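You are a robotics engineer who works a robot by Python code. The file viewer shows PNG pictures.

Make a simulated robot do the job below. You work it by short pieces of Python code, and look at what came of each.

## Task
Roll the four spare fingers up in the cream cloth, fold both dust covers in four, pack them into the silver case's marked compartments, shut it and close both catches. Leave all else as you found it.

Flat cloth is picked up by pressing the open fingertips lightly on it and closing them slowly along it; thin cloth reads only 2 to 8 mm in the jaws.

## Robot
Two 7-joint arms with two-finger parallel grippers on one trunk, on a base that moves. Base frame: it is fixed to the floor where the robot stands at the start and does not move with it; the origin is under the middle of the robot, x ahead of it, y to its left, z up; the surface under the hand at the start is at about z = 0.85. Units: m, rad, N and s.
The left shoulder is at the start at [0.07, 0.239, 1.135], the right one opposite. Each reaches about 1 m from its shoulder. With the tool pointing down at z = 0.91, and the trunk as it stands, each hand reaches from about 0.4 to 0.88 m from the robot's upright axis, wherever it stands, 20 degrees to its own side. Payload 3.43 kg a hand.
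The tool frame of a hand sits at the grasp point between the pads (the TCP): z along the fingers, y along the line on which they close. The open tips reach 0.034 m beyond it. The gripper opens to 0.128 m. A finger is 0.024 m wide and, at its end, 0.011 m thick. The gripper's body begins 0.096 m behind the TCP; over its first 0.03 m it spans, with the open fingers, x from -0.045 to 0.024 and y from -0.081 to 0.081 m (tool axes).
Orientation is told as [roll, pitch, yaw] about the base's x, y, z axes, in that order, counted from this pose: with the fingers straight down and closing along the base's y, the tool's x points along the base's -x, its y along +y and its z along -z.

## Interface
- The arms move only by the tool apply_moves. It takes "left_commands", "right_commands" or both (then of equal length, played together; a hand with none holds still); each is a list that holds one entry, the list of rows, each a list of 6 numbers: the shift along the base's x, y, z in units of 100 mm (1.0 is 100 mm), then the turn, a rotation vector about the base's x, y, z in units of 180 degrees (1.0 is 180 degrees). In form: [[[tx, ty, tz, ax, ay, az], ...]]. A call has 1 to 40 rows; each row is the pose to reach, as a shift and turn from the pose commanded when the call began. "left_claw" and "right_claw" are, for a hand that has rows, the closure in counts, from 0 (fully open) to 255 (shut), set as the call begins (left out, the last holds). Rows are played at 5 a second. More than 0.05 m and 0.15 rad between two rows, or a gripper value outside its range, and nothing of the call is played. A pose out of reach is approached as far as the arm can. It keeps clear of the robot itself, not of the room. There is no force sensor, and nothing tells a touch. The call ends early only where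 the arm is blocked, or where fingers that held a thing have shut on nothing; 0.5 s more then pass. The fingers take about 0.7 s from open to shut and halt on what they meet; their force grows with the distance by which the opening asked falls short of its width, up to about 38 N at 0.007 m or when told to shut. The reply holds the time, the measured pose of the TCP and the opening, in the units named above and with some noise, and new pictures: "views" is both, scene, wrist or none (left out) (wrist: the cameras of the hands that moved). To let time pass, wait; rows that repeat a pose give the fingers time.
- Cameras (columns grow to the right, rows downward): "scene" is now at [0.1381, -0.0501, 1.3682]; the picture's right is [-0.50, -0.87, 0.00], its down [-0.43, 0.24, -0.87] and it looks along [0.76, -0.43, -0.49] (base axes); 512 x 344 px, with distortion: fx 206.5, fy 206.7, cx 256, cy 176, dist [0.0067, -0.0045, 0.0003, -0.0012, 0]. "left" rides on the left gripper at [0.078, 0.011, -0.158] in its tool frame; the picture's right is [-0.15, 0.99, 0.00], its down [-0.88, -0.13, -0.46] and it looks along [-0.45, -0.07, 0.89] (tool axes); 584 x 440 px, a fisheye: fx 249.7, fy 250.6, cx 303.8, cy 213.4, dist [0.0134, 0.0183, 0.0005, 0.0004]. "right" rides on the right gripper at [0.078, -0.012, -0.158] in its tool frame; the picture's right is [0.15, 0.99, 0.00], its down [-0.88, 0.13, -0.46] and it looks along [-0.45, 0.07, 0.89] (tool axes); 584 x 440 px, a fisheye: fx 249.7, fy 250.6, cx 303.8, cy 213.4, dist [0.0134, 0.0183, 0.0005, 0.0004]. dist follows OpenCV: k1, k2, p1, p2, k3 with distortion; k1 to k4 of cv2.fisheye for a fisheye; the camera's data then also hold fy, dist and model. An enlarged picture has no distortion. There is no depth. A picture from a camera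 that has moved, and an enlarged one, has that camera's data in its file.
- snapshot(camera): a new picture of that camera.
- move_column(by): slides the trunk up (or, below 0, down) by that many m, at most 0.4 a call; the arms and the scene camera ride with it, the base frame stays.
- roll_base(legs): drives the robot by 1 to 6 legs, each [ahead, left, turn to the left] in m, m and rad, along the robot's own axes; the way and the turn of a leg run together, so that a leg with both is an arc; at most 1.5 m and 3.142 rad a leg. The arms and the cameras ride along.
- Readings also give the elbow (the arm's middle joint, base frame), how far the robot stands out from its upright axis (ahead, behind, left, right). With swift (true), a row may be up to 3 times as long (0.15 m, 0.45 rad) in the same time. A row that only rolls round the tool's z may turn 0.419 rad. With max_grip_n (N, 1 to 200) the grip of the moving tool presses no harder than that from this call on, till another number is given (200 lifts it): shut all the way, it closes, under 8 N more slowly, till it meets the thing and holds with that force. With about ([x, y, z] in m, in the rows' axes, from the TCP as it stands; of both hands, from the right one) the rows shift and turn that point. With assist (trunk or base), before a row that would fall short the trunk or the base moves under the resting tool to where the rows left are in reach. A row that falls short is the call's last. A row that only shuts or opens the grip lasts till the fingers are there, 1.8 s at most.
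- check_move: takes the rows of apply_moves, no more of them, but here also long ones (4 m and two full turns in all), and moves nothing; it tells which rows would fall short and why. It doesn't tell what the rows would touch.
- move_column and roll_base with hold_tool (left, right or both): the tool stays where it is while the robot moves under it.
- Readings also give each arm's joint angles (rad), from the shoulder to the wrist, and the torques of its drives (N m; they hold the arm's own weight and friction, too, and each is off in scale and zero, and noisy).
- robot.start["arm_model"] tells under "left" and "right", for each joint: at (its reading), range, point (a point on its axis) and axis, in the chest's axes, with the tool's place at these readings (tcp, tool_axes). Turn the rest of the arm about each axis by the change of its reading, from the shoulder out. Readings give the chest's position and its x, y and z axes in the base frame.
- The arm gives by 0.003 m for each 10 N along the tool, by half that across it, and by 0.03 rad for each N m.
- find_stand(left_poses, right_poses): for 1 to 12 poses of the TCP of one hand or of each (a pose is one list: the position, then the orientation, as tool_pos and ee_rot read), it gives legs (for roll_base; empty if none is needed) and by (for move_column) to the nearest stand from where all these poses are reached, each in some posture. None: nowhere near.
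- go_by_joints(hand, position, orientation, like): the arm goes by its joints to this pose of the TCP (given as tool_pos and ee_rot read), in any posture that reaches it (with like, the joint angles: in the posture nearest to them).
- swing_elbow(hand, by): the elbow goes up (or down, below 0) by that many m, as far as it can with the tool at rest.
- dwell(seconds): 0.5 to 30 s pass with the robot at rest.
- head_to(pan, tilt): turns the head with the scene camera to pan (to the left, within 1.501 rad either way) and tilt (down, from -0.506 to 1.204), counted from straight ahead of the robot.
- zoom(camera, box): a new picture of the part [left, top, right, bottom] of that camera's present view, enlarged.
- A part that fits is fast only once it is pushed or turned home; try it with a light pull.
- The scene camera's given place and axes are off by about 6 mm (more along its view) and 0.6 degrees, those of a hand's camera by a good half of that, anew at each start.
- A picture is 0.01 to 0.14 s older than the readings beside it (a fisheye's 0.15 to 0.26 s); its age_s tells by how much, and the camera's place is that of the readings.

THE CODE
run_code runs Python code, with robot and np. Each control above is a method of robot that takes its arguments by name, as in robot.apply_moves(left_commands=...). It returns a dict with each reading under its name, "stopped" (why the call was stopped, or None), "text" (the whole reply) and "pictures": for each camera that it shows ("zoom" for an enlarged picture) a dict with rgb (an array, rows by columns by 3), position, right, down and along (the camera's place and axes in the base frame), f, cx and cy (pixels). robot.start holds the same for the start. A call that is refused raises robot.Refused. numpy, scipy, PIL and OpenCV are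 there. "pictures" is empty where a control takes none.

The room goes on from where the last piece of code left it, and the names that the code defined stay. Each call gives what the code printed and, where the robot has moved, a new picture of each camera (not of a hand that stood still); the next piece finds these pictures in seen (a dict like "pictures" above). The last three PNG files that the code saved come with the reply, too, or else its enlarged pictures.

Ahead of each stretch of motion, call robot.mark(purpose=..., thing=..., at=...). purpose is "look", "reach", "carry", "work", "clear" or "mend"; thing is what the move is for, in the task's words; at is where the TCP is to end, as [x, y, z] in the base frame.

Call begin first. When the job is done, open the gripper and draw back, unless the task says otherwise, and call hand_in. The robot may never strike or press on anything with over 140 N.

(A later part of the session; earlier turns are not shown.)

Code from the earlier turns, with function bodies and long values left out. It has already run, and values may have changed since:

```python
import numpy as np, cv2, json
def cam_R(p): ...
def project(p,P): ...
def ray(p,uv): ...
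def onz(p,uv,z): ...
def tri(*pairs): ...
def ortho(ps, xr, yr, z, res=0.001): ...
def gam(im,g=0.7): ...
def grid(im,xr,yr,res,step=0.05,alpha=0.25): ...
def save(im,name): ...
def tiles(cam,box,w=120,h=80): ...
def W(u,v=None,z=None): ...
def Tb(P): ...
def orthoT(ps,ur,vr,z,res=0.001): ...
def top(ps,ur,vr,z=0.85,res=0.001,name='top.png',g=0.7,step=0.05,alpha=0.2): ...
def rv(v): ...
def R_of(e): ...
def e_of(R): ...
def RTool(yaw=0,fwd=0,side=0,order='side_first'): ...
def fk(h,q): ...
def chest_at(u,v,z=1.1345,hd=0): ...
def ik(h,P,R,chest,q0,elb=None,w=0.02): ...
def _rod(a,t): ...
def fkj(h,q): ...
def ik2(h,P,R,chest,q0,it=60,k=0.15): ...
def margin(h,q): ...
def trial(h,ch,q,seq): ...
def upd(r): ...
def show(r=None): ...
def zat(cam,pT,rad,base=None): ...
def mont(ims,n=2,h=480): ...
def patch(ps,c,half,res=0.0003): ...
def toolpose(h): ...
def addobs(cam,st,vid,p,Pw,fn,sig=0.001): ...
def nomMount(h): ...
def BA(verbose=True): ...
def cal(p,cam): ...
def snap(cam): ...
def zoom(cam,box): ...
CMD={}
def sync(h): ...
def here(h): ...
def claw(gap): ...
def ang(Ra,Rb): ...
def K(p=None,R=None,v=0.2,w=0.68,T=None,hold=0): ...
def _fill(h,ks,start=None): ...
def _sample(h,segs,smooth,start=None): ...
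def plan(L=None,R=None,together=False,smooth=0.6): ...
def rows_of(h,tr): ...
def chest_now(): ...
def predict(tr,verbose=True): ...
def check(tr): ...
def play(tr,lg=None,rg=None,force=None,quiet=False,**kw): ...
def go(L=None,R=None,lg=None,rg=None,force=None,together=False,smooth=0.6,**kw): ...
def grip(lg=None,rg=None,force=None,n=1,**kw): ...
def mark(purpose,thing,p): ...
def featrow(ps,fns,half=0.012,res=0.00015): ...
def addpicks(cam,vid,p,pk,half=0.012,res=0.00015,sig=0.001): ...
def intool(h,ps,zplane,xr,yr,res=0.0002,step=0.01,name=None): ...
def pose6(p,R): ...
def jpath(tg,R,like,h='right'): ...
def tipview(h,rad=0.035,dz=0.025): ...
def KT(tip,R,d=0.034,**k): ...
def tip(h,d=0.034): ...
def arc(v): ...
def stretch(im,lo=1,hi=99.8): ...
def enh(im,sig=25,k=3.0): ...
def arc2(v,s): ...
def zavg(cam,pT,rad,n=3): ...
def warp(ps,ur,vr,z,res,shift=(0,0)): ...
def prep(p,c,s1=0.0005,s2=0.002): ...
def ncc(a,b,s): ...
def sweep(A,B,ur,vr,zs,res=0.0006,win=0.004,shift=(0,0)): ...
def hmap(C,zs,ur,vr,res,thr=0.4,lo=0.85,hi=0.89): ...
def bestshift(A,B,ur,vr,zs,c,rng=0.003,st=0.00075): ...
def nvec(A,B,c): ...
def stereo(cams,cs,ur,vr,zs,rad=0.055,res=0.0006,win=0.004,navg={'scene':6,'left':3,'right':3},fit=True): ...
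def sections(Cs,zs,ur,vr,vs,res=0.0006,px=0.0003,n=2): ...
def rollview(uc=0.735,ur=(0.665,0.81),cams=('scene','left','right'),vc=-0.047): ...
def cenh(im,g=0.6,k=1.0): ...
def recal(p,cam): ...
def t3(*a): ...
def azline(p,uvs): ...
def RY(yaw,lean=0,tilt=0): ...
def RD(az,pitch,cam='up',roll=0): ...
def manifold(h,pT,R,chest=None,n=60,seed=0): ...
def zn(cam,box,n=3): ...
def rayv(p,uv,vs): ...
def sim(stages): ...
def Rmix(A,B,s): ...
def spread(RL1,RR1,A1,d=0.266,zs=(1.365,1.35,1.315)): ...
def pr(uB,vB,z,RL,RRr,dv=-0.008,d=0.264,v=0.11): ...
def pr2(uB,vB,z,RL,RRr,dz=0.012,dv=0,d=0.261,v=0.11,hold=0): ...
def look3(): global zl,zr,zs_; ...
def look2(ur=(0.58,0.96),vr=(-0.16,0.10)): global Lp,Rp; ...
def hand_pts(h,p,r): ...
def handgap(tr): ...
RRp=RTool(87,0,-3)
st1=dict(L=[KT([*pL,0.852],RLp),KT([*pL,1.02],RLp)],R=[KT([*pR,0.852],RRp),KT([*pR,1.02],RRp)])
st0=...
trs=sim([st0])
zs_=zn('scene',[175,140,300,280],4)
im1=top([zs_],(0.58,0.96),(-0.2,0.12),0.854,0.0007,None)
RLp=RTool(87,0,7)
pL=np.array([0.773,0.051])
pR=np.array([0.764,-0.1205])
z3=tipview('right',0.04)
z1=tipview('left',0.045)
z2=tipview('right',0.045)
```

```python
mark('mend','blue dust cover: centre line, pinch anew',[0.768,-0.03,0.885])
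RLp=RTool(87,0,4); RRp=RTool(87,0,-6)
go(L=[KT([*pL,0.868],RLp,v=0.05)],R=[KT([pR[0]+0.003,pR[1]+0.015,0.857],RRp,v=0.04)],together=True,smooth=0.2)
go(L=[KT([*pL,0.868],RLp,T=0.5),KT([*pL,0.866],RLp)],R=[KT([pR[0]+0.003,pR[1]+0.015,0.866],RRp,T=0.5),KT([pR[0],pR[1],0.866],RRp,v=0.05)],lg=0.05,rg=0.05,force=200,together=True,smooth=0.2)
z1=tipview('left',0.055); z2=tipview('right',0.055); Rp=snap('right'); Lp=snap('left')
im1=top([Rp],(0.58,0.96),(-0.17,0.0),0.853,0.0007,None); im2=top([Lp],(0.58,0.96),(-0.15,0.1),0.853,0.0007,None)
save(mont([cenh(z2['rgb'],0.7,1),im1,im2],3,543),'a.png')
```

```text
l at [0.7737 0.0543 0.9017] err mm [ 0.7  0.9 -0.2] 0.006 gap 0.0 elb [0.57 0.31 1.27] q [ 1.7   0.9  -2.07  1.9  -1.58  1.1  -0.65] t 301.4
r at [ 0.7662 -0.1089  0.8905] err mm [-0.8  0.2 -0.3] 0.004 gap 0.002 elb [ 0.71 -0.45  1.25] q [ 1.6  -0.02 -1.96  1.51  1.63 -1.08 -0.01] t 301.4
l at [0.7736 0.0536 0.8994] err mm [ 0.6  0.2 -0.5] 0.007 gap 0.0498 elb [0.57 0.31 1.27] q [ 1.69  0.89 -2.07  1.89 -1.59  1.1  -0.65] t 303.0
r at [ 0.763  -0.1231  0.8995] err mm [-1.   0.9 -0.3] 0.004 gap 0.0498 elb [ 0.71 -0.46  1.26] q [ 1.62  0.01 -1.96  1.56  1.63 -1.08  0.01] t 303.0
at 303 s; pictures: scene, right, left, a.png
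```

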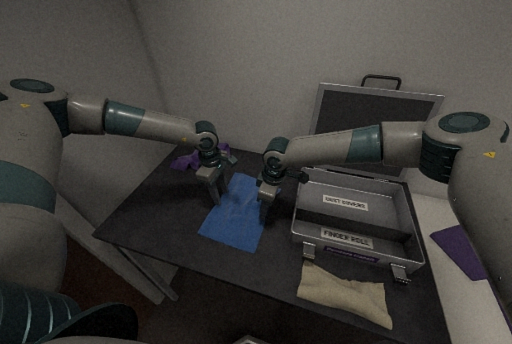

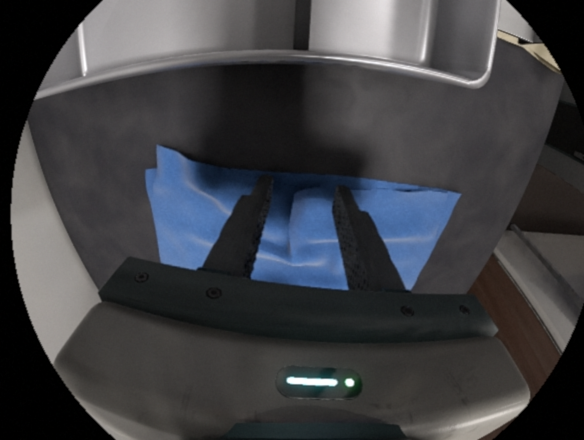

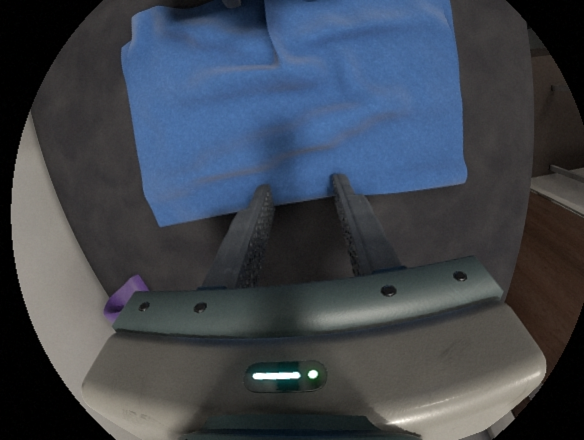

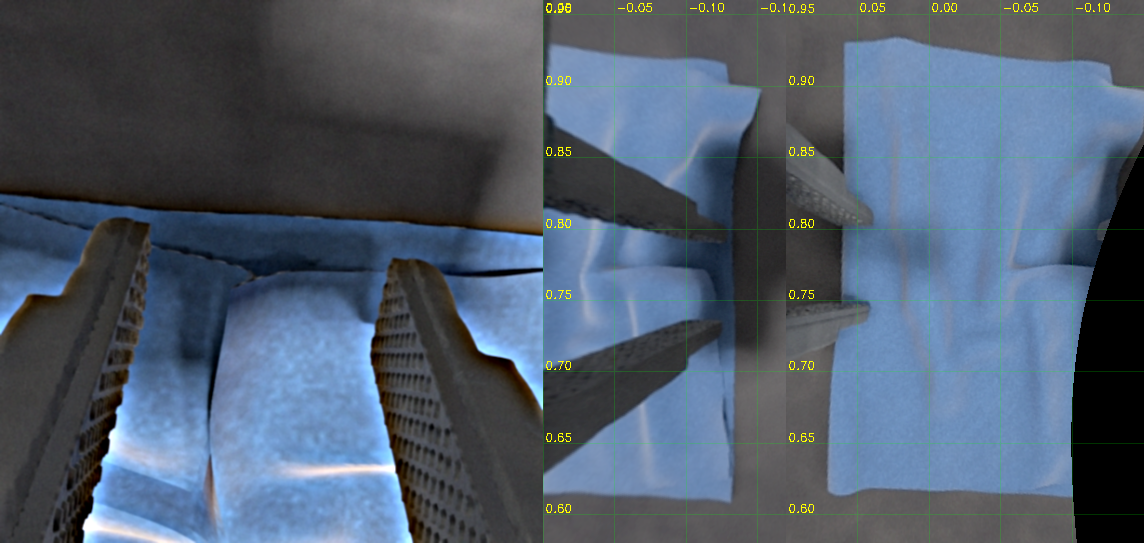

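```python
pL=np.array([0.773,0.0465]); pR=np.array([0.765,-0.1225])
go(L=[KT([*pL,0.8495],RLp,v=0.04)],R=[KT([*pR,0.8492],RRp,v=0.04)],together=True,smooth=0.3)
z3=tipview('right',0.045)
grip(lg=0,rg=0,force=20)
z1=tipview('left',0.045); z2=tipview('right',0.045)
save(mont([cenh(z1['rgb'],0.7,1),cenh(z3['rgb'],0.7,1),cenh(z2['rgb'],0.7,1)],3,543),'a.png')
```

```text
l at [0.7731 0.0497 0.8856] err mm [0.1 0.8 2.2] 0.006 gap 0.0498 elb [0.58 0.31 1.27] q [ 1.66  0.88 -2.07  1.88 -1.61  1.08 -0.63] t 304.1
r at [ 0.7643 -0.1251  0.8867] err mm [-0.7  0.9  3.7] 0.004 gap 0.0498 elb [ 0.71 -0.46  1.25] q [ 1.59  0.01 -1.97  1.54  1.61 -1.07 -0.  ] t 304.1
l at [0.7738 0.0479 0.8867] err mm [ 0.8 -1.   3.3] 0.003 gap 0.0083 elb [0.58 0.3  1.27] q [ 1.66  0.88 -2.07  1.88 -1.61  1.08 -0.63] t 307.1
r at [ 0.7634 -0.1251  0.8868] err mm [-1.6  1.   3.8] 0.003 gap 0.003 elb [ 0.71 -0.46  1.25] q [ 1.59  0.01 -1.97  1.54  1.61 -1.07 -0.  ] t 307.1
at 307 s; pictures: scene, right, left, a.png
```

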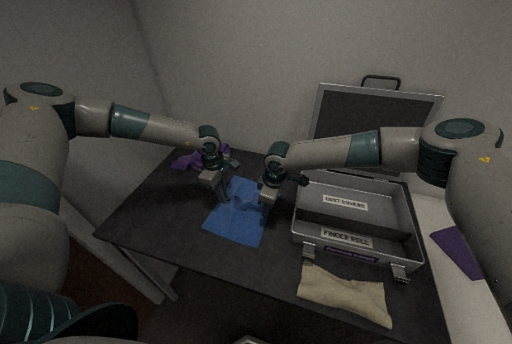

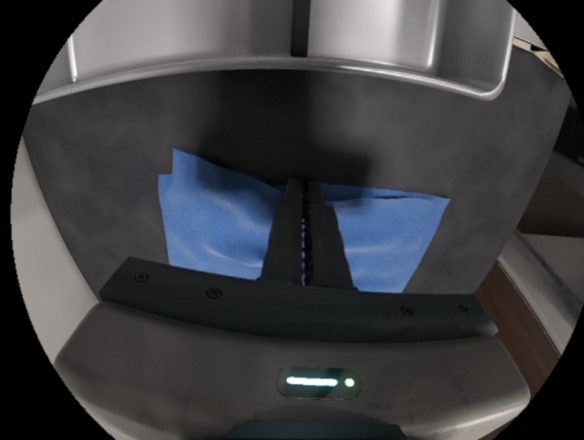

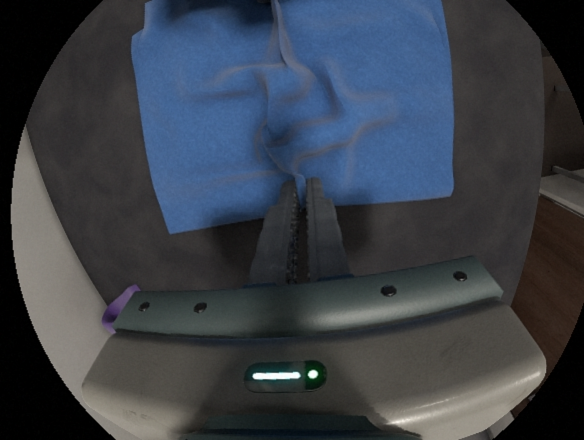

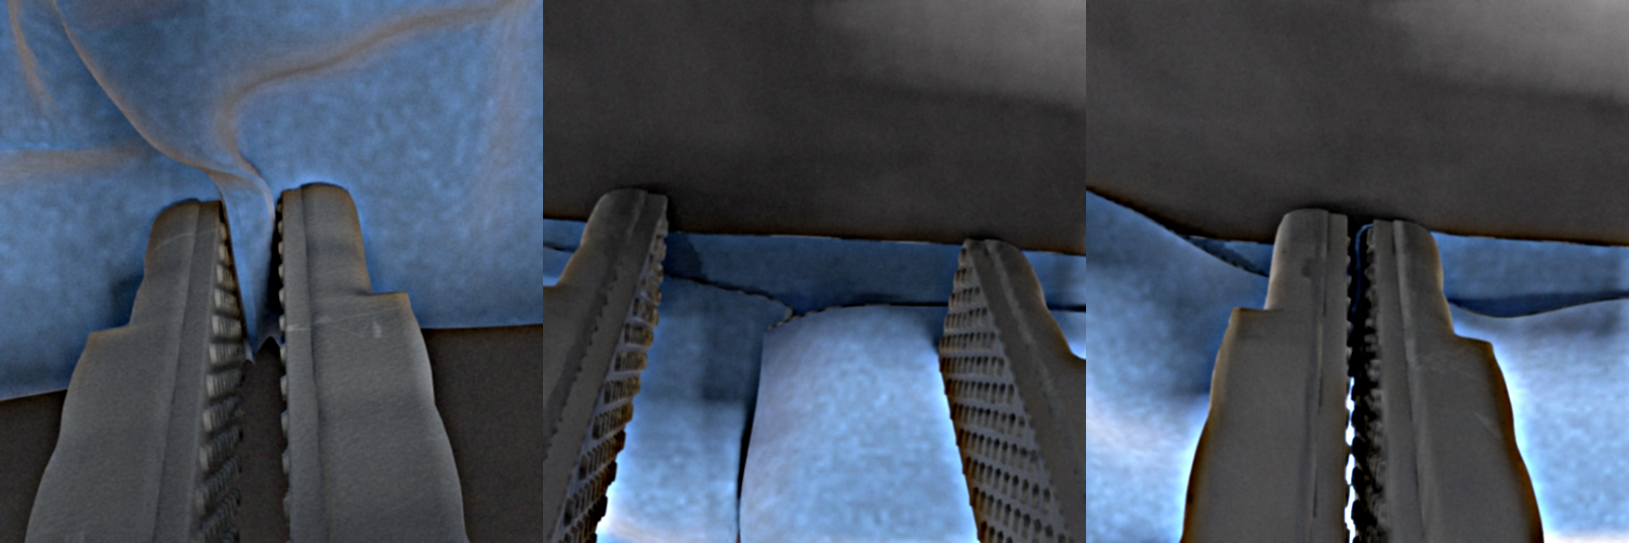

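```python
RL2=RTool(90,0,6); RR2=RTool(90,0,-5)
mark('work','blue dust cover: second fold',[0.76,-0.075,1.04])
trs=sim([dict(L=[KT([0.772,0.047,0.90],RLp,v=0.07),KT([0.757,0.012,1.008],RL2,v=0.1)],R=[KT([0.765,-0.124,0.90],RRp,v=0.07),KT([0.757,-0.160,1.008],RR2,v=0.1)],smooth=0.4)])
play(trs[0])
z1=zavg('scene',[0.76,-0.07,0.93],0.14,5); z2=zn('right',[170,80,440,300],2); z3=zn('left',[170,40,440,280],2)
save(mont([cenh(z1['rgb'],0.6,1),cenh(z2['rgb'],0.7,1),cenh(z3['rgb'],0.7,1)],3,543),'a.png')
```

```text
0 l rows 12 err 0.000 margin 0.51(q3) elb vmax 0.32 zmin 1.26 q [ 1.79  0.91 -1.82  1.99 -1.42  1.37 -0.52]
0 r rows 12 err 0.000 margin 0.42(q2) elb vmax -0.46 zmin 1.25 q [ 1.74  0.15 -1.73  1.69  1.73 -1.33 -0.06]
   arms min dist 0.126  tips dist 0.169..0.172
l at [0.7572 0.0158 1.0419] err mm [0.2 0.2 0.1] 0.008 gap 0.003 elb [0.56 0.31 1.34] q [ 1.92  0.9  -1.97  2.01 -1.37  1.27 -0.53] t 310.1
r at [ 0.7561 -0.1623  1.0417] err mm [-0.9  0.6 -0.2] 0.004 gap 0.003 elb [ 0.7  -0.51  1.36] q [ 1.83  0.13 -1.83  1.71  1.8  -1.23 -0.06] t 310.1
at 311 s; pictures: scene, right, left, a.png
```

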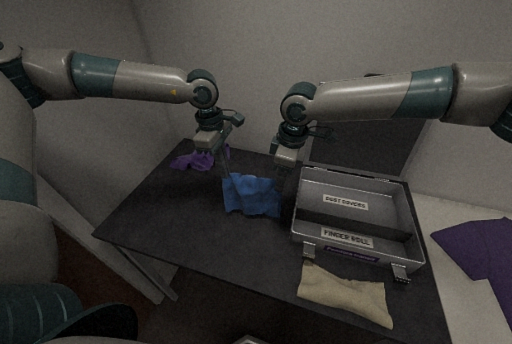

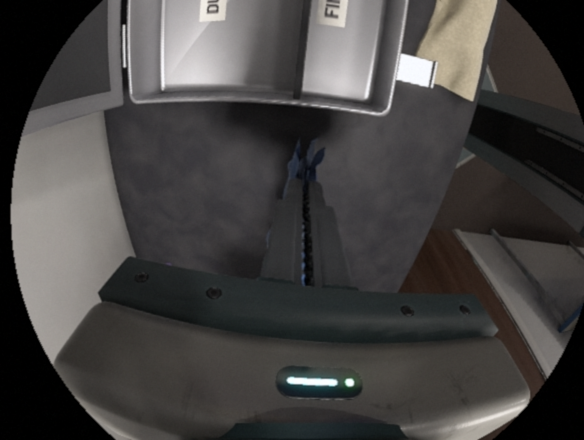

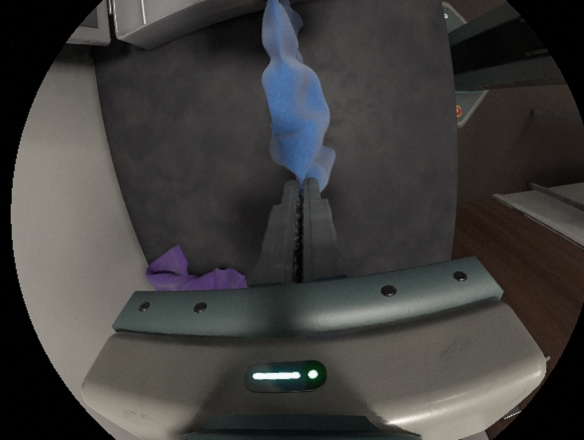

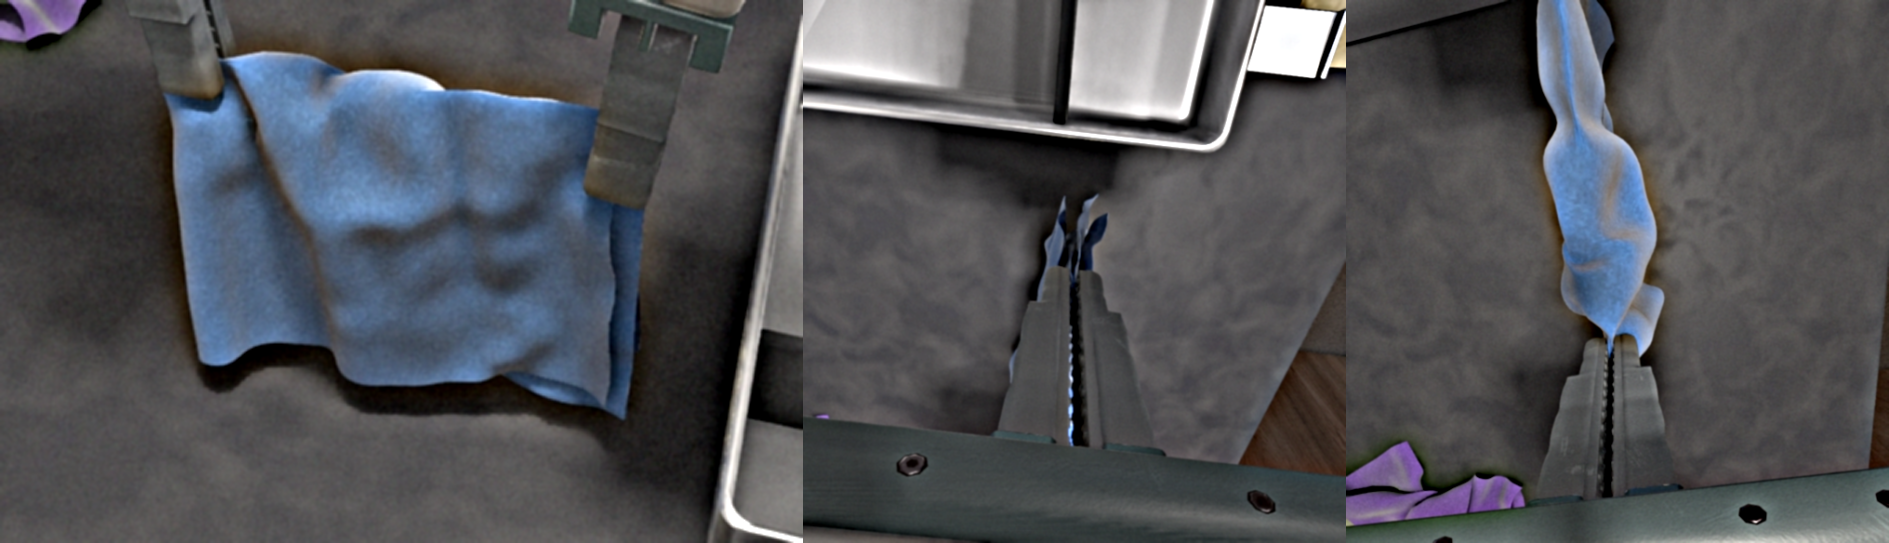

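```python
def pq(u,z,vL,vR,fw=0,v=0.1,hold=0,sl=6,sr=-5): return KT([u,vL,z],RTool(90,fw,sl),v=v,hold=hold),KT([u,vR,z],RTool(90,fw,sr),v=v,hold=hold)
ks=[pq(0.785,1.004,0.013,-0.164,v=0.08),pq(0.705,0.972,0.011,-0.168,v=0.09),pq(0.62,0.915,0.008,-0.171,4),pq(0.575,0.872,0.007,-0.172,6,v=0.09,sl=4),pq(0.556,0.862,0.007,-0.172,6,v=0.06,sl=4)]
trs=sim([dict(L=[k[0] for k in ks],R=[k[1] for k in ks],smooth=0.4)]); print(handgap(trs[0]).min()); print(check(trs[0]))
```

```text
0 l rows 19 err 0.000 margin 0.04(q4) elb vmax 0.35 zmin 1.22 q [ 1.49  1.02 -1.94  2.47 -1.84  1.28 -0.09]
0 r rows 19 err 0.000 margin 0.38(q4) elb vmax -0.49 zmin 1.22 q [ 1.52  0.1  -1.9   2.14  1.39 -1.19  0.49]
   arms min dist 0.132  tips dist 0.172..0.179
0.056
every row is in reach
at 311 s; pictures: scene
```

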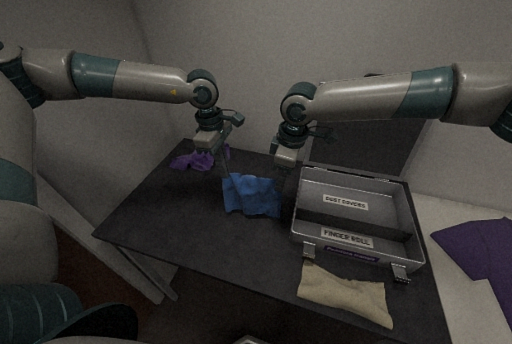

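```python
ks=[pq(0.785,1.004,0.013,-0.164,v=0.08),pq(0.71,0.972,0.011,-0.168,v=0.09),pq(0.627,0.915,0.008,-0.171,5),pq(0.582,0.872,0.007,-0.172,6,v=0.09,sl=4),pq(0.563,0.862,0.007,-0.172,6,v=0.06,sl=4)]
trs=sim([dict(L=[k[0] for k in ks],R=[k[1] for k in ks],smooth=0.4)])
mark('work','blue dust cover: second fold, lay it down',[0.566,-0.083,0.896])
play(trs[0])
Rp=snap('right'); Lp=snap('left'); zs_=zn('scene',[190,190,300,300],4)
im1=top([Rp],(0.50,0.76),(-0.22,0.06),0.857,0.0005,None); im2=top([Lp],(0.50,0.76),(-0.22,0.06),0.857,0.0005,None)
save(mont([im1,im2,cenh(zs_['rgb'])],3,520),'a.png')
```

```text
0 l rows 19 err 0.000 margin 0.06(q4) elb vmax 0.35 zmin 1.22 q [ 1.49  1.02 -1.94  2.45 -1.83  1.27 -0.11]
0 r rows 19 err 0.000 margin 0.39(q4) elb vmax -0.50 zmin 1.22 q [ 1.52  0.11 -1.9   2.12  1.4  -1.19  0.46]
   arms min dist 0.132  tips dist 0.172..0.179
l at [0.5672 0.0088 0.8966] err mm [ 0.6 -0.6  0.9] 0.009 gap 0.003 elb [0.54 0.34 1.26] q [ 1.66  0.98 -2.15  2.46 -1.84  1.15 -0.08] t 315.7
r at [ 0.5662 -0.1742  0.8964] err mm [-0.3  0.7  0.7] 0.004 gap 0.003 elb [ 0.71 -0.48  1.27] q [ 1.64  0.05 -2.01  2.13  1.44 -1.04  0.51] t 315.7
at 316 s; pictures: scene, right, left, a.png
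```

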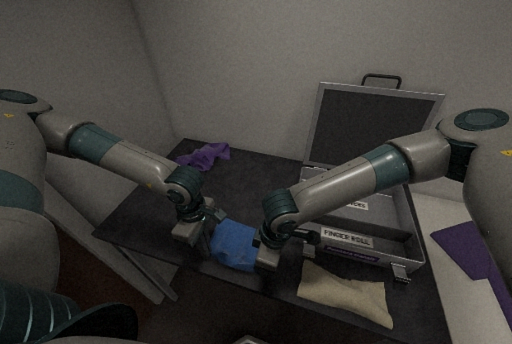

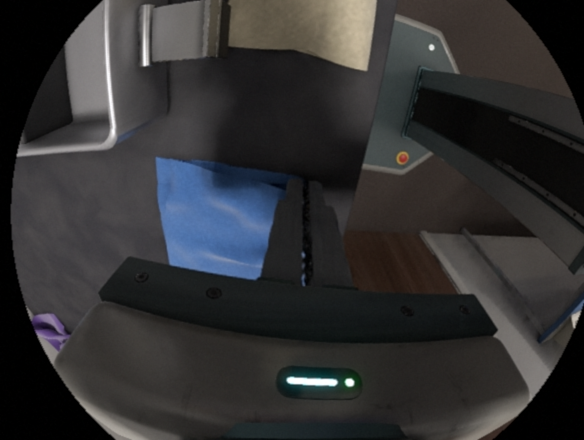

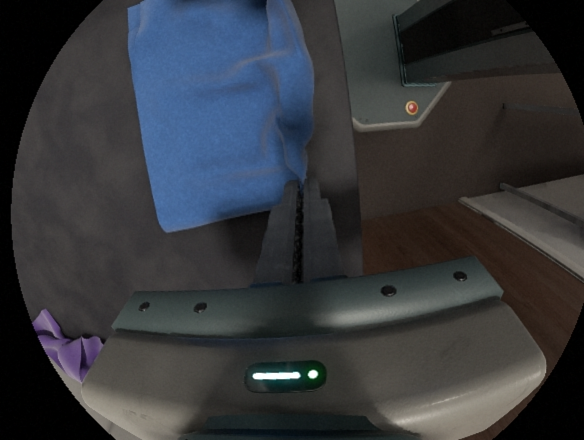

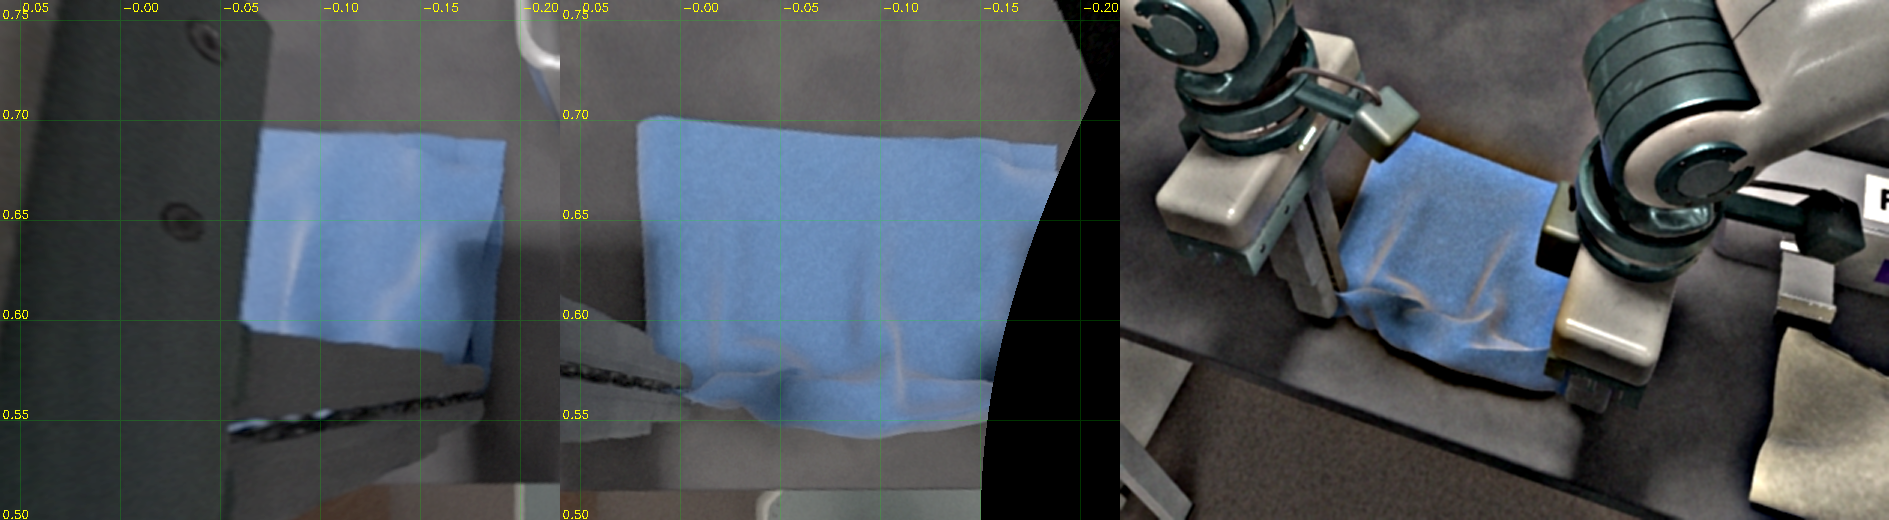

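```python
tl,tr_=tip('left'),tip('right'); Rl,Rr=CMD['left'][1],CMD['right'][1]
st=dict(L=[KT(tl+[0,0,0.003],Rl,T=0.5),KT(tl+[-0.010,0,0.016],RTool(90,9,4),v=0.05),KT(tl+[0.0,0.005,0.05],RTool(90,16,6),v=0.1),KT([0.70,0.08,0.98],RTool(70,5,6),v=0.2),KT([0.88,0.19,0.97],RTool(20,0,0),v=0.2)],
        R=[KT(tr_+[0,0,0.003],Rr,T=0.5),KT(tr_+[-0.010,0,0.016],RTool(90,8,-5),v=0.05),KT(tr_+[-0.005,0,0.05],RTool(90,10,-8),v=0.1),KT([0.62,-0.24,1.0],RTool(100,5,-15),v=0.2),KT([0.70,-0.27,1.08],RTool(120,0,-20),v=0.2)],smooth=0.4)
trs=sim([st]); print(handgap(trs[0]).min())
zs_=zavg('scene',[0.98,0.23,0.87],0.13,8); save(mont([cenh(zs_['rgb'],0.6,1)],1,600),'b.png')
```

```text
0 l rows 19 err 0.000 margin 0.06(q4) elb vmax 0.36 zmin 1.25 q [ 1.68  0.92 -1.78  1.42 -1.49  1.46 -2.3 ]
0 r rows 19 err 0.000 margin 0.27(q4) elb vmax -0.48 zmin 1.26 q [ 1.77  0.6  -1.59  2.11  1.79 -1.21 -0.59]
   arms min dist 0.132  tips dist 0.179..0.506
0.056
at 316 s; pictures: b.png
```

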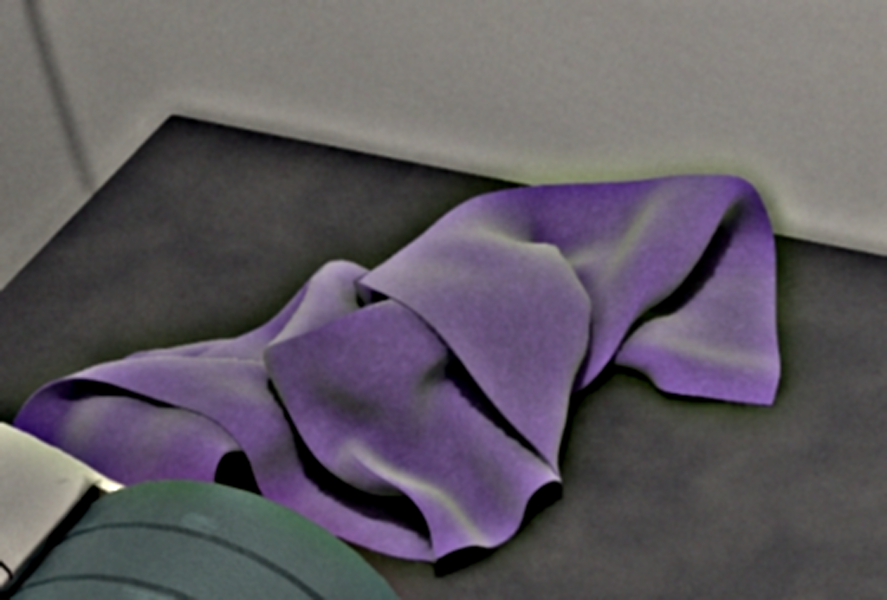

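```python
st=dict(L=[KT(tl+[0,0,0.003],Rl,T=0.5),KT(tl+[-0.010,0,0.016],RTool(90,9,4),v=0.05),KT(tl+[0.0,0.005,0.05],RTool(90,16,6),v=0.1),KT([0.70,0.08,0.98],RTool(80,5,6),v=0.2),KT([0.92,0.21,0.97],RTool(40,-8,0),v=0.2)],
        R=[KT(tr_+[0,0,0.003],Rr,T=0.5),KT(tr_+[-0.010,0,0.016],RTool(90,8,-5),v=0.05),KT(tr_+[-0.005,0,0.05],RTool(90,10,-8),v=0.1),KT([0.63,-0.24,1.0],RTool(50,5,-15),v=0.2),KT([0.74,-0.27,1.06],RTool(0,0,-35),v=0.2)],smooth=0.4)
trs=sim([st]); print(handgap(trs[0]).min())
mark('reach','corner of the purple dust cover',[0.915,0.21,1.004])
play(trs[0],lg=0.024,rg=0.024,force=200)
zP=zavg('left',[0.98,0.24,0.88],0.10,2); zb=zavg('scene',[0.62,-0.085,0.86],0.12,5); zS=zavg('scene',[0.98,0.23,0.87],0.13,8)
save(mont([cenh(zP['rgb'],0.6,1),cenh(zb['rgb'],0.6,1)],2,700),'a.png')
```

```text
0 l rows 20 err 0.000 margin 0.06(q4) elb vmax 0.36 zmin 1.25 q [ 1.66  0.93 -1.77  1.38 -1.56  1.34 -2.  ]
0 r rows 20 err 0.000 margin 0.30(q4) elb vmax -0.48 zmin 1.26 q [ 1.66  0.73 -1.61  2.04  1.82 -0.97  1.26]
   arms min dist 0.132  tips dist 0.179..0.520
0.056
l at [0.9157 0.21   1.003 ] err mm [ 0.4 -0.  -0.7] 0.006 gap 0.0238 elb [0.56 0.32 1.3 ] q [ 1.78  0.92 -1.98  1.39 -1.46  1.24 -2.  ] t 320.7
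r at [ 0.7391 -0.2892  1.0881] err mm [-0.9  0.3  0.2] 0.006 gap 0.0241 elb [ 0.62 -0.74  1.33] q [ 1.82  0.71 -1.81  2.06  1.89 -0.83  1.24] t 320.7
at 321 s; pictures: scene, right, left, a.png
```

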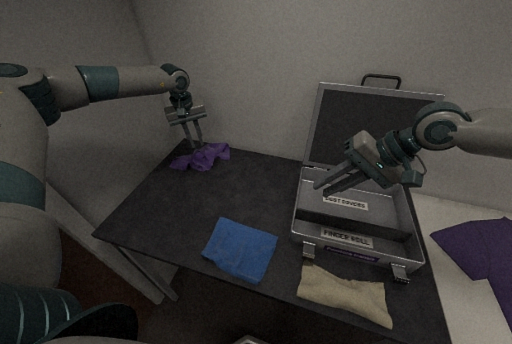

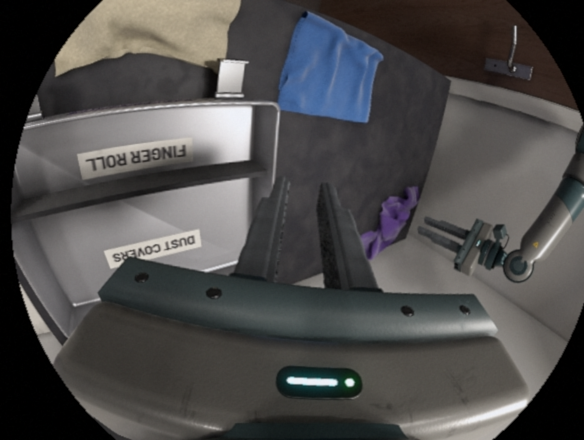

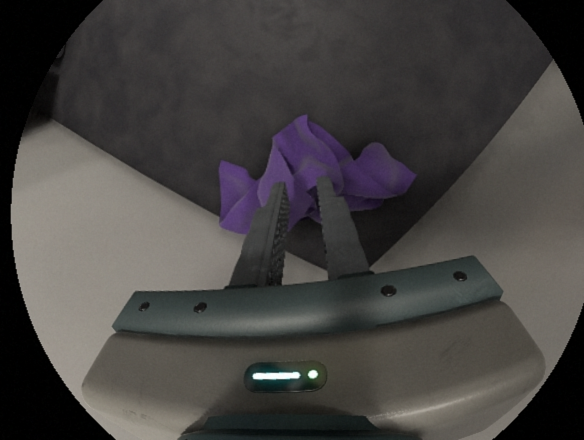

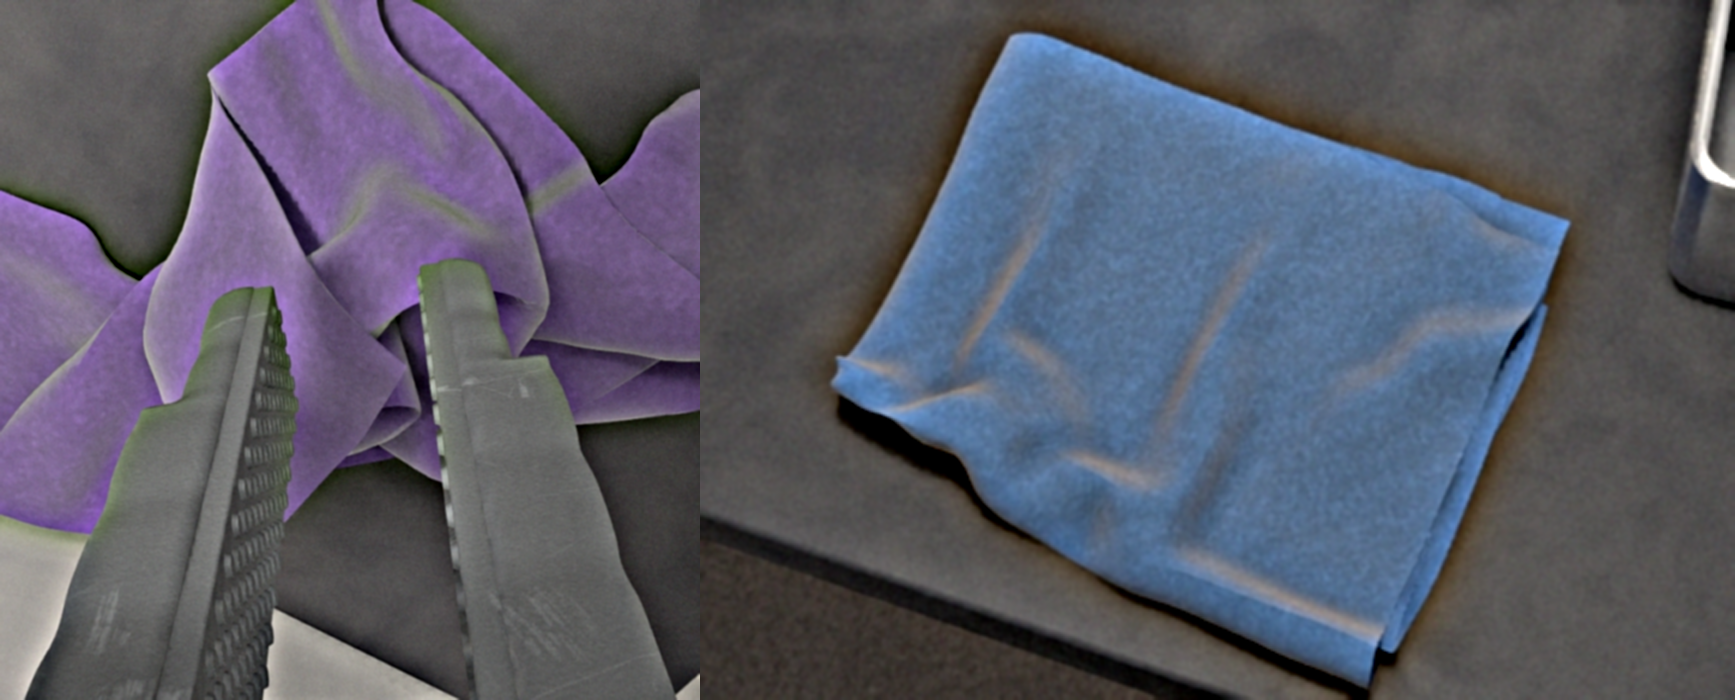

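```python
z1=zavg('right',[0.655,-0.17,0.858],0.05,3); z2=zavg('scene',[0.66,-0.185,0.858],0.045,10); z3=zavg('right',[0.69,-0.06,0.858],0.08,3)
print(Tb(z1['position']))
save(mont([cenh(z1['rgb'],0.6,1.5),cenh(z3['rgb'],0.6,1.5),cenh(z2['rgb'],0.6,1.5)],3,560),'b.png')
```

```text
[ 0.6623 -0.3865  1.2094]
at 321 s; pictures: b.png
```

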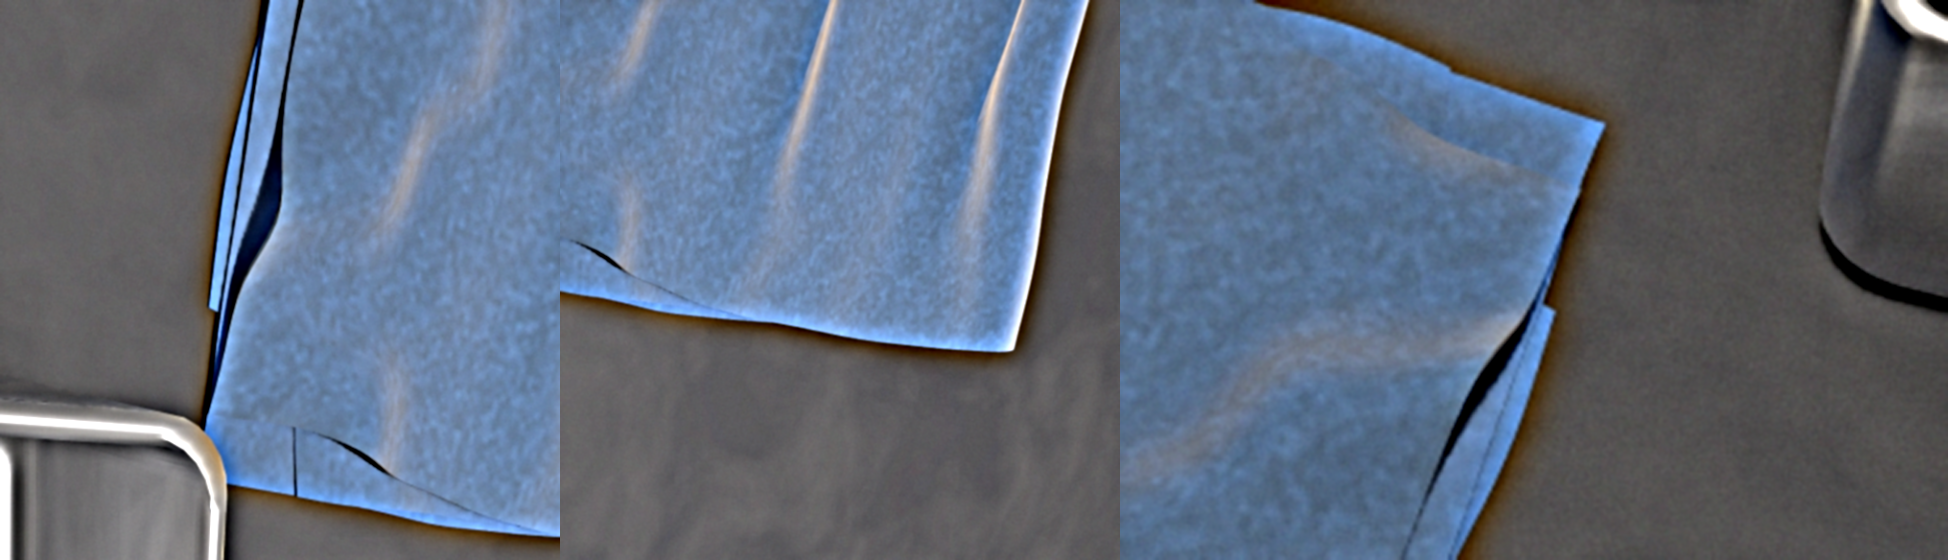

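```python
z1=zavg('left',[0.985,0.245,0.89],0.04,3); z2=zavg('scene',[0.985,0.245,0.89],0.05,12)
save(mont([cenh(z1['rgb'],0.6,1),cenh(z2['rgb'],0.6,1)],2,700),'b.png'); print(Tb(z1['position']))
```

```text
[0.8273 0.1684 1.1493]
at 321 s; pictures: b.png
```

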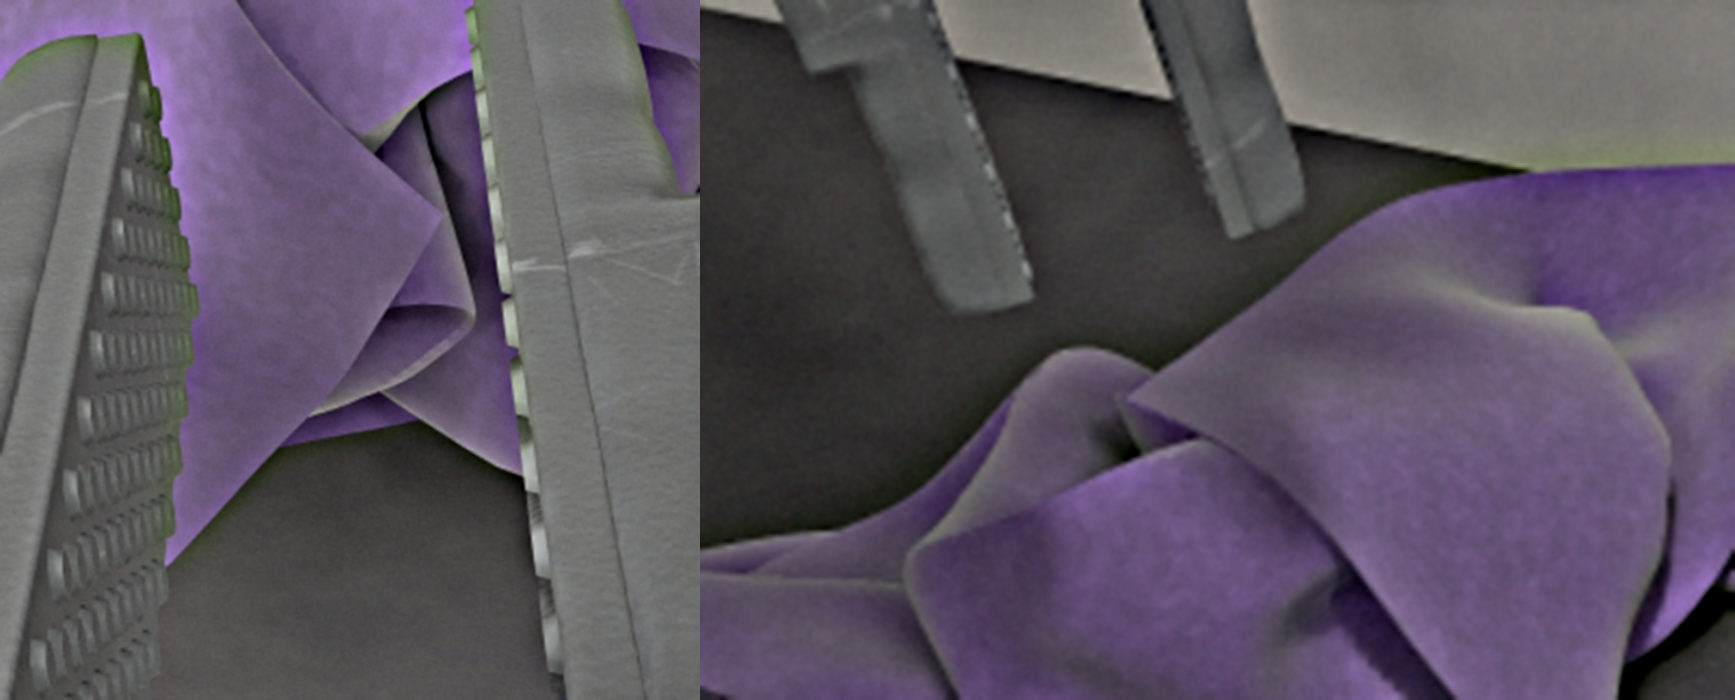

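```python
a=584/700; b=346/700
print('B',t3((z1,(441*a,214*a)),(z2,(428*b,399*b))))
print('loop',t3((z1,(473*a,318*a)),(z2,(418*b,403*b))))
print('nbr',t3((z1,(400*a,118*a)),(z2,(497*b,440*b))))
zc=zavg('left',[1.0,0.125,0.86],0.05,3); za=zavg('left',[0.89,0.33,0.86],0.05,3); zcs=zavg('scene',[1.0,0.125,0.86],0.05,10); zas=zavg('scene',[0.89,0.33,0.86],0.05,10)
save(mont([cenh(zc['rgb'],0.6,1),cenh(zcs['rgb'],0.6,1),cenh(za['rgb'],0.6,1),cenh(zas['rgb'],0.6,1)],2,480),'b.png')
```

```text
B (array([0.9515, 0.2365, 0.9096]), array([0.0003, 0.0003]))
loop (array([0.9712, 0.2529, 0.8903]), array([0.0002, 0.0002]))
nbr (array([0.9467, 0.2257, 0.9076]), array([0.0023, 0.0023]))
at 321 s; pictures: b.png
```

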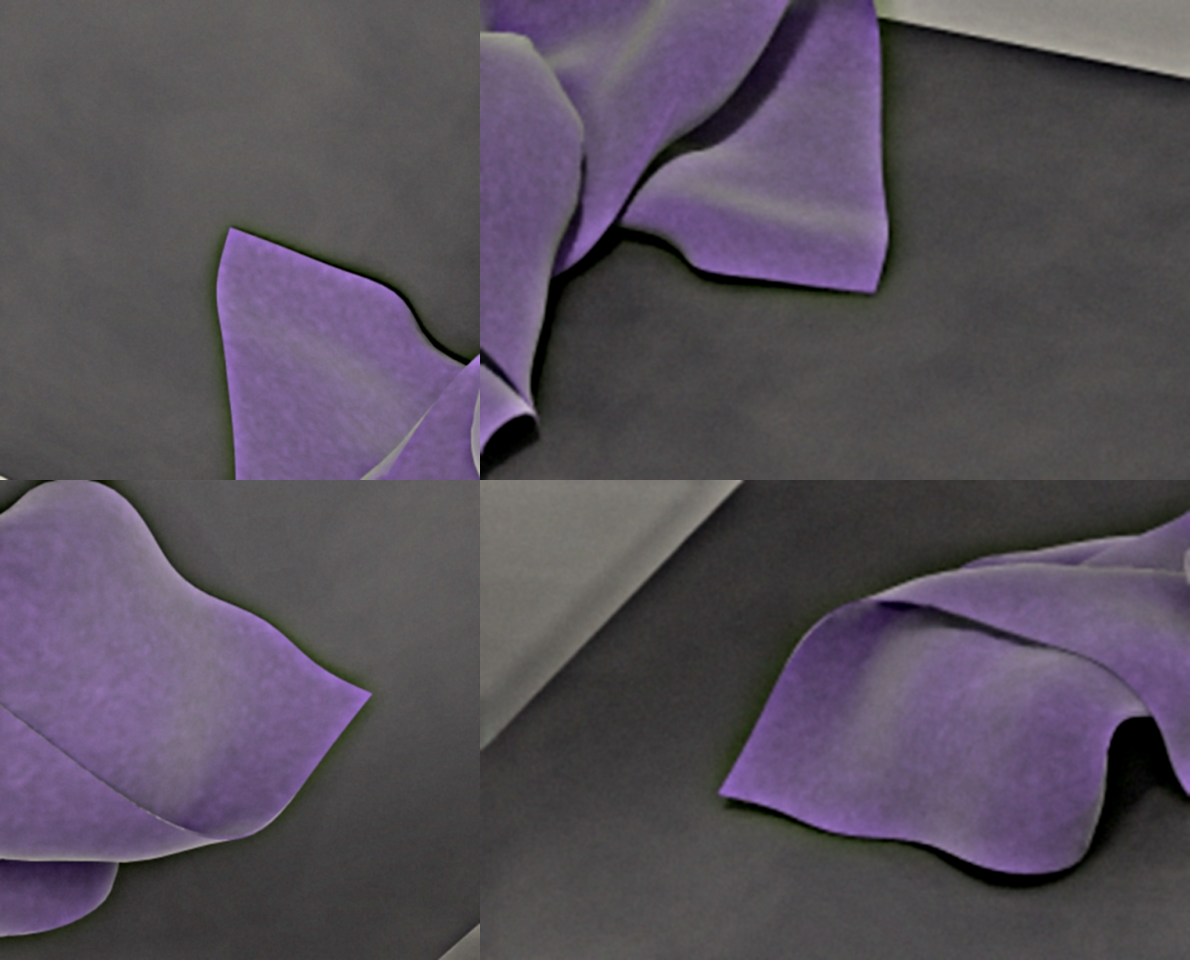

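```python
def curve3(p1,c1,p2,c2,n=6):
    def dens(c,m):
        c=np.array(c,float); s=np.r_[0,np.cumsum(np.linalg.norm(np.diff(c,axis=0),axis=1))]; t=np.linspace(0,s[-1],m); return np.c_[np.interp(t,s,c[:,0]),np.interp(t,s,c[:,1])]
    A=dens(c1,n); B=dens(c2,200); out=[]
    for x in A:
        r=[tri((p1,x),(p2,y)) for y in B]; i=int(np.argmin([q[1][0] for q in r])); out.append(np.r_[Tb(r[i][0]),r[i][1][0]])
    return np.array(out).round(4)
print(curve3(z1,np.array([(441,214),(372,148),(300,85),(235,0)])*a,z2,np.array([(428,399),(520,445),(580,495),(640,560),(725,700)])*b))
print(curve3(z1,np.array([(441,214),(310,410),(170,565)])*a,z2,np.array([(428,399),(520,335),(690,210),(740,187)])*b))
print('near flap edge'); print(curve3(z1,np.array([(375,148),(420,100),(470,72)])*a,z2,np.array([(510,440),(440,458),(300,515),(215,548)])*b,4))
```

```text
[[0.9515 0.2365 0.9096 0.0003]
 [0.9496 0.23   0.9097 0.0002]
 [0.9485 0.2239 0.9088 0.0002]
 [0.9493 0.2184 0.9045 0.0002]
 [0.9491 0.2131 0.8999 0.0002]
 [0.951  0.2085 0.8905 0.0002]]
[[0.9515 0.2365 0.9096 0.0003]
 [0.9655 0.2389 0.9037 0.0002]
 [0.9809 0.2413 0.8974 0.0002]
 [0.9967 0.2429 0.892  0.0002]
 [1.0123 0.2431 0.888  0.0002]
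 [1.0291 0.2433 0.8837 0.0002]]
near flap edge
[[0.9516 0.228  0.9035 0.0002]
 [0.9448 0.2276 0.9075 0.0002]
 [0.9391 0.2279 0.9106 0.0002]
 [0.9346 0.2294 0.9116 0.0002]]
at 321 s; pictures: none, as the robot has not moved
```

```python
a=584/480; b=346/480
print('C',t3((zc,(231*a,228*a)),(zcs,(396*b,292*b))))
print(curve3(zc,np.array([(231,228),(217,280),(228,370),(236,470)])*a,zcs,np.array([(396,292),(408,235),(402,120),(398,20)])*b,7))
print(curve3(zc,np.array([(231,228),(310,255),(385,285)])*a,zcs,np.array([(396,292),(310,283),(225,272),(200,255)])*b,4))
for p in((231,228),(217,280),(310,255),(385,285)): print(Tb(onz(zc,np.array(p)*a,0.8515)))
```

```text
C (array([1.0004, 0.1164, 0.8491]), array([0.0001, 0.0001]))
[[1.0004 0.1164 0.8491 0.0001]
 [1.0089 0.1181 0.8516 0.0002]
 [1.0186 0.1212 0.8507 0.0002]
 [1.0279 0.1255 0.85   0.0002]
 [1.0374 0.1299 0.8496 0.0002]
 [1.0472 0.1344 0.8496 0.0002]
 [1.0571 0.139  0.8499 0.0002]]
[[1.0004 0.1164 0.8491 0.0001]
 [0.9973 0.1277 0.8503 0.0001]
 [0.9947 0.1389 0.8512 0.0002]
 [0.9924 0.1503 0.852  0.0002]]
[0.9989 0.1168 0.8515]
[1.0121 0.1183 0.8515]
[0.9952 0.1336 0.8515]
[0.9926 0.1501 0.8515]
at 321 s; pictures: none, as the robot has not moved
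```

```python
RC=RTool(58,0,0); pC=np.array([0.9995,0.1167])+0.004*np.array([np.cos(np.radians(58)),np.sin(np.radians(58))])
trs=sim([dict(L=[KT([0.985,0.125,0.945],RC,v=0.15),KT([*pC,0.868],RC,v=0.1)],smooth=0.5)])
mark('reach','corner of the purple dust cover',[*pC,0.883])
play(trs[0],lg=0.040)
zl=zat('left',[*pC,0.855],0.04)
im=intool('left',[zl],0.8512,(-0.03,0.04),(-0.035,0.035),0.0001)
save(mont([cenh(zl['rgb'],0.6,1),im],2,600),'b.png')
```

```text
0 l rows 11 err 0.000 margin 0.60(q3) elb vmax 0.32 zmin 1.22 q [ 1.5   0.49 -1.84  0.75 -1.39  1.32 -1.88]
l at [1.0019 0.1211 0.9009] err mm [ 0.3  1.  -1.1] 0.005 gap 0.0399 elb [0.67 0.17 1.23] q [ 1.53  0.5  -1.92  0.78 -1.33  1.28 -1.88] t 324.2
at 324 s; pictures: scene, left, b.png
```

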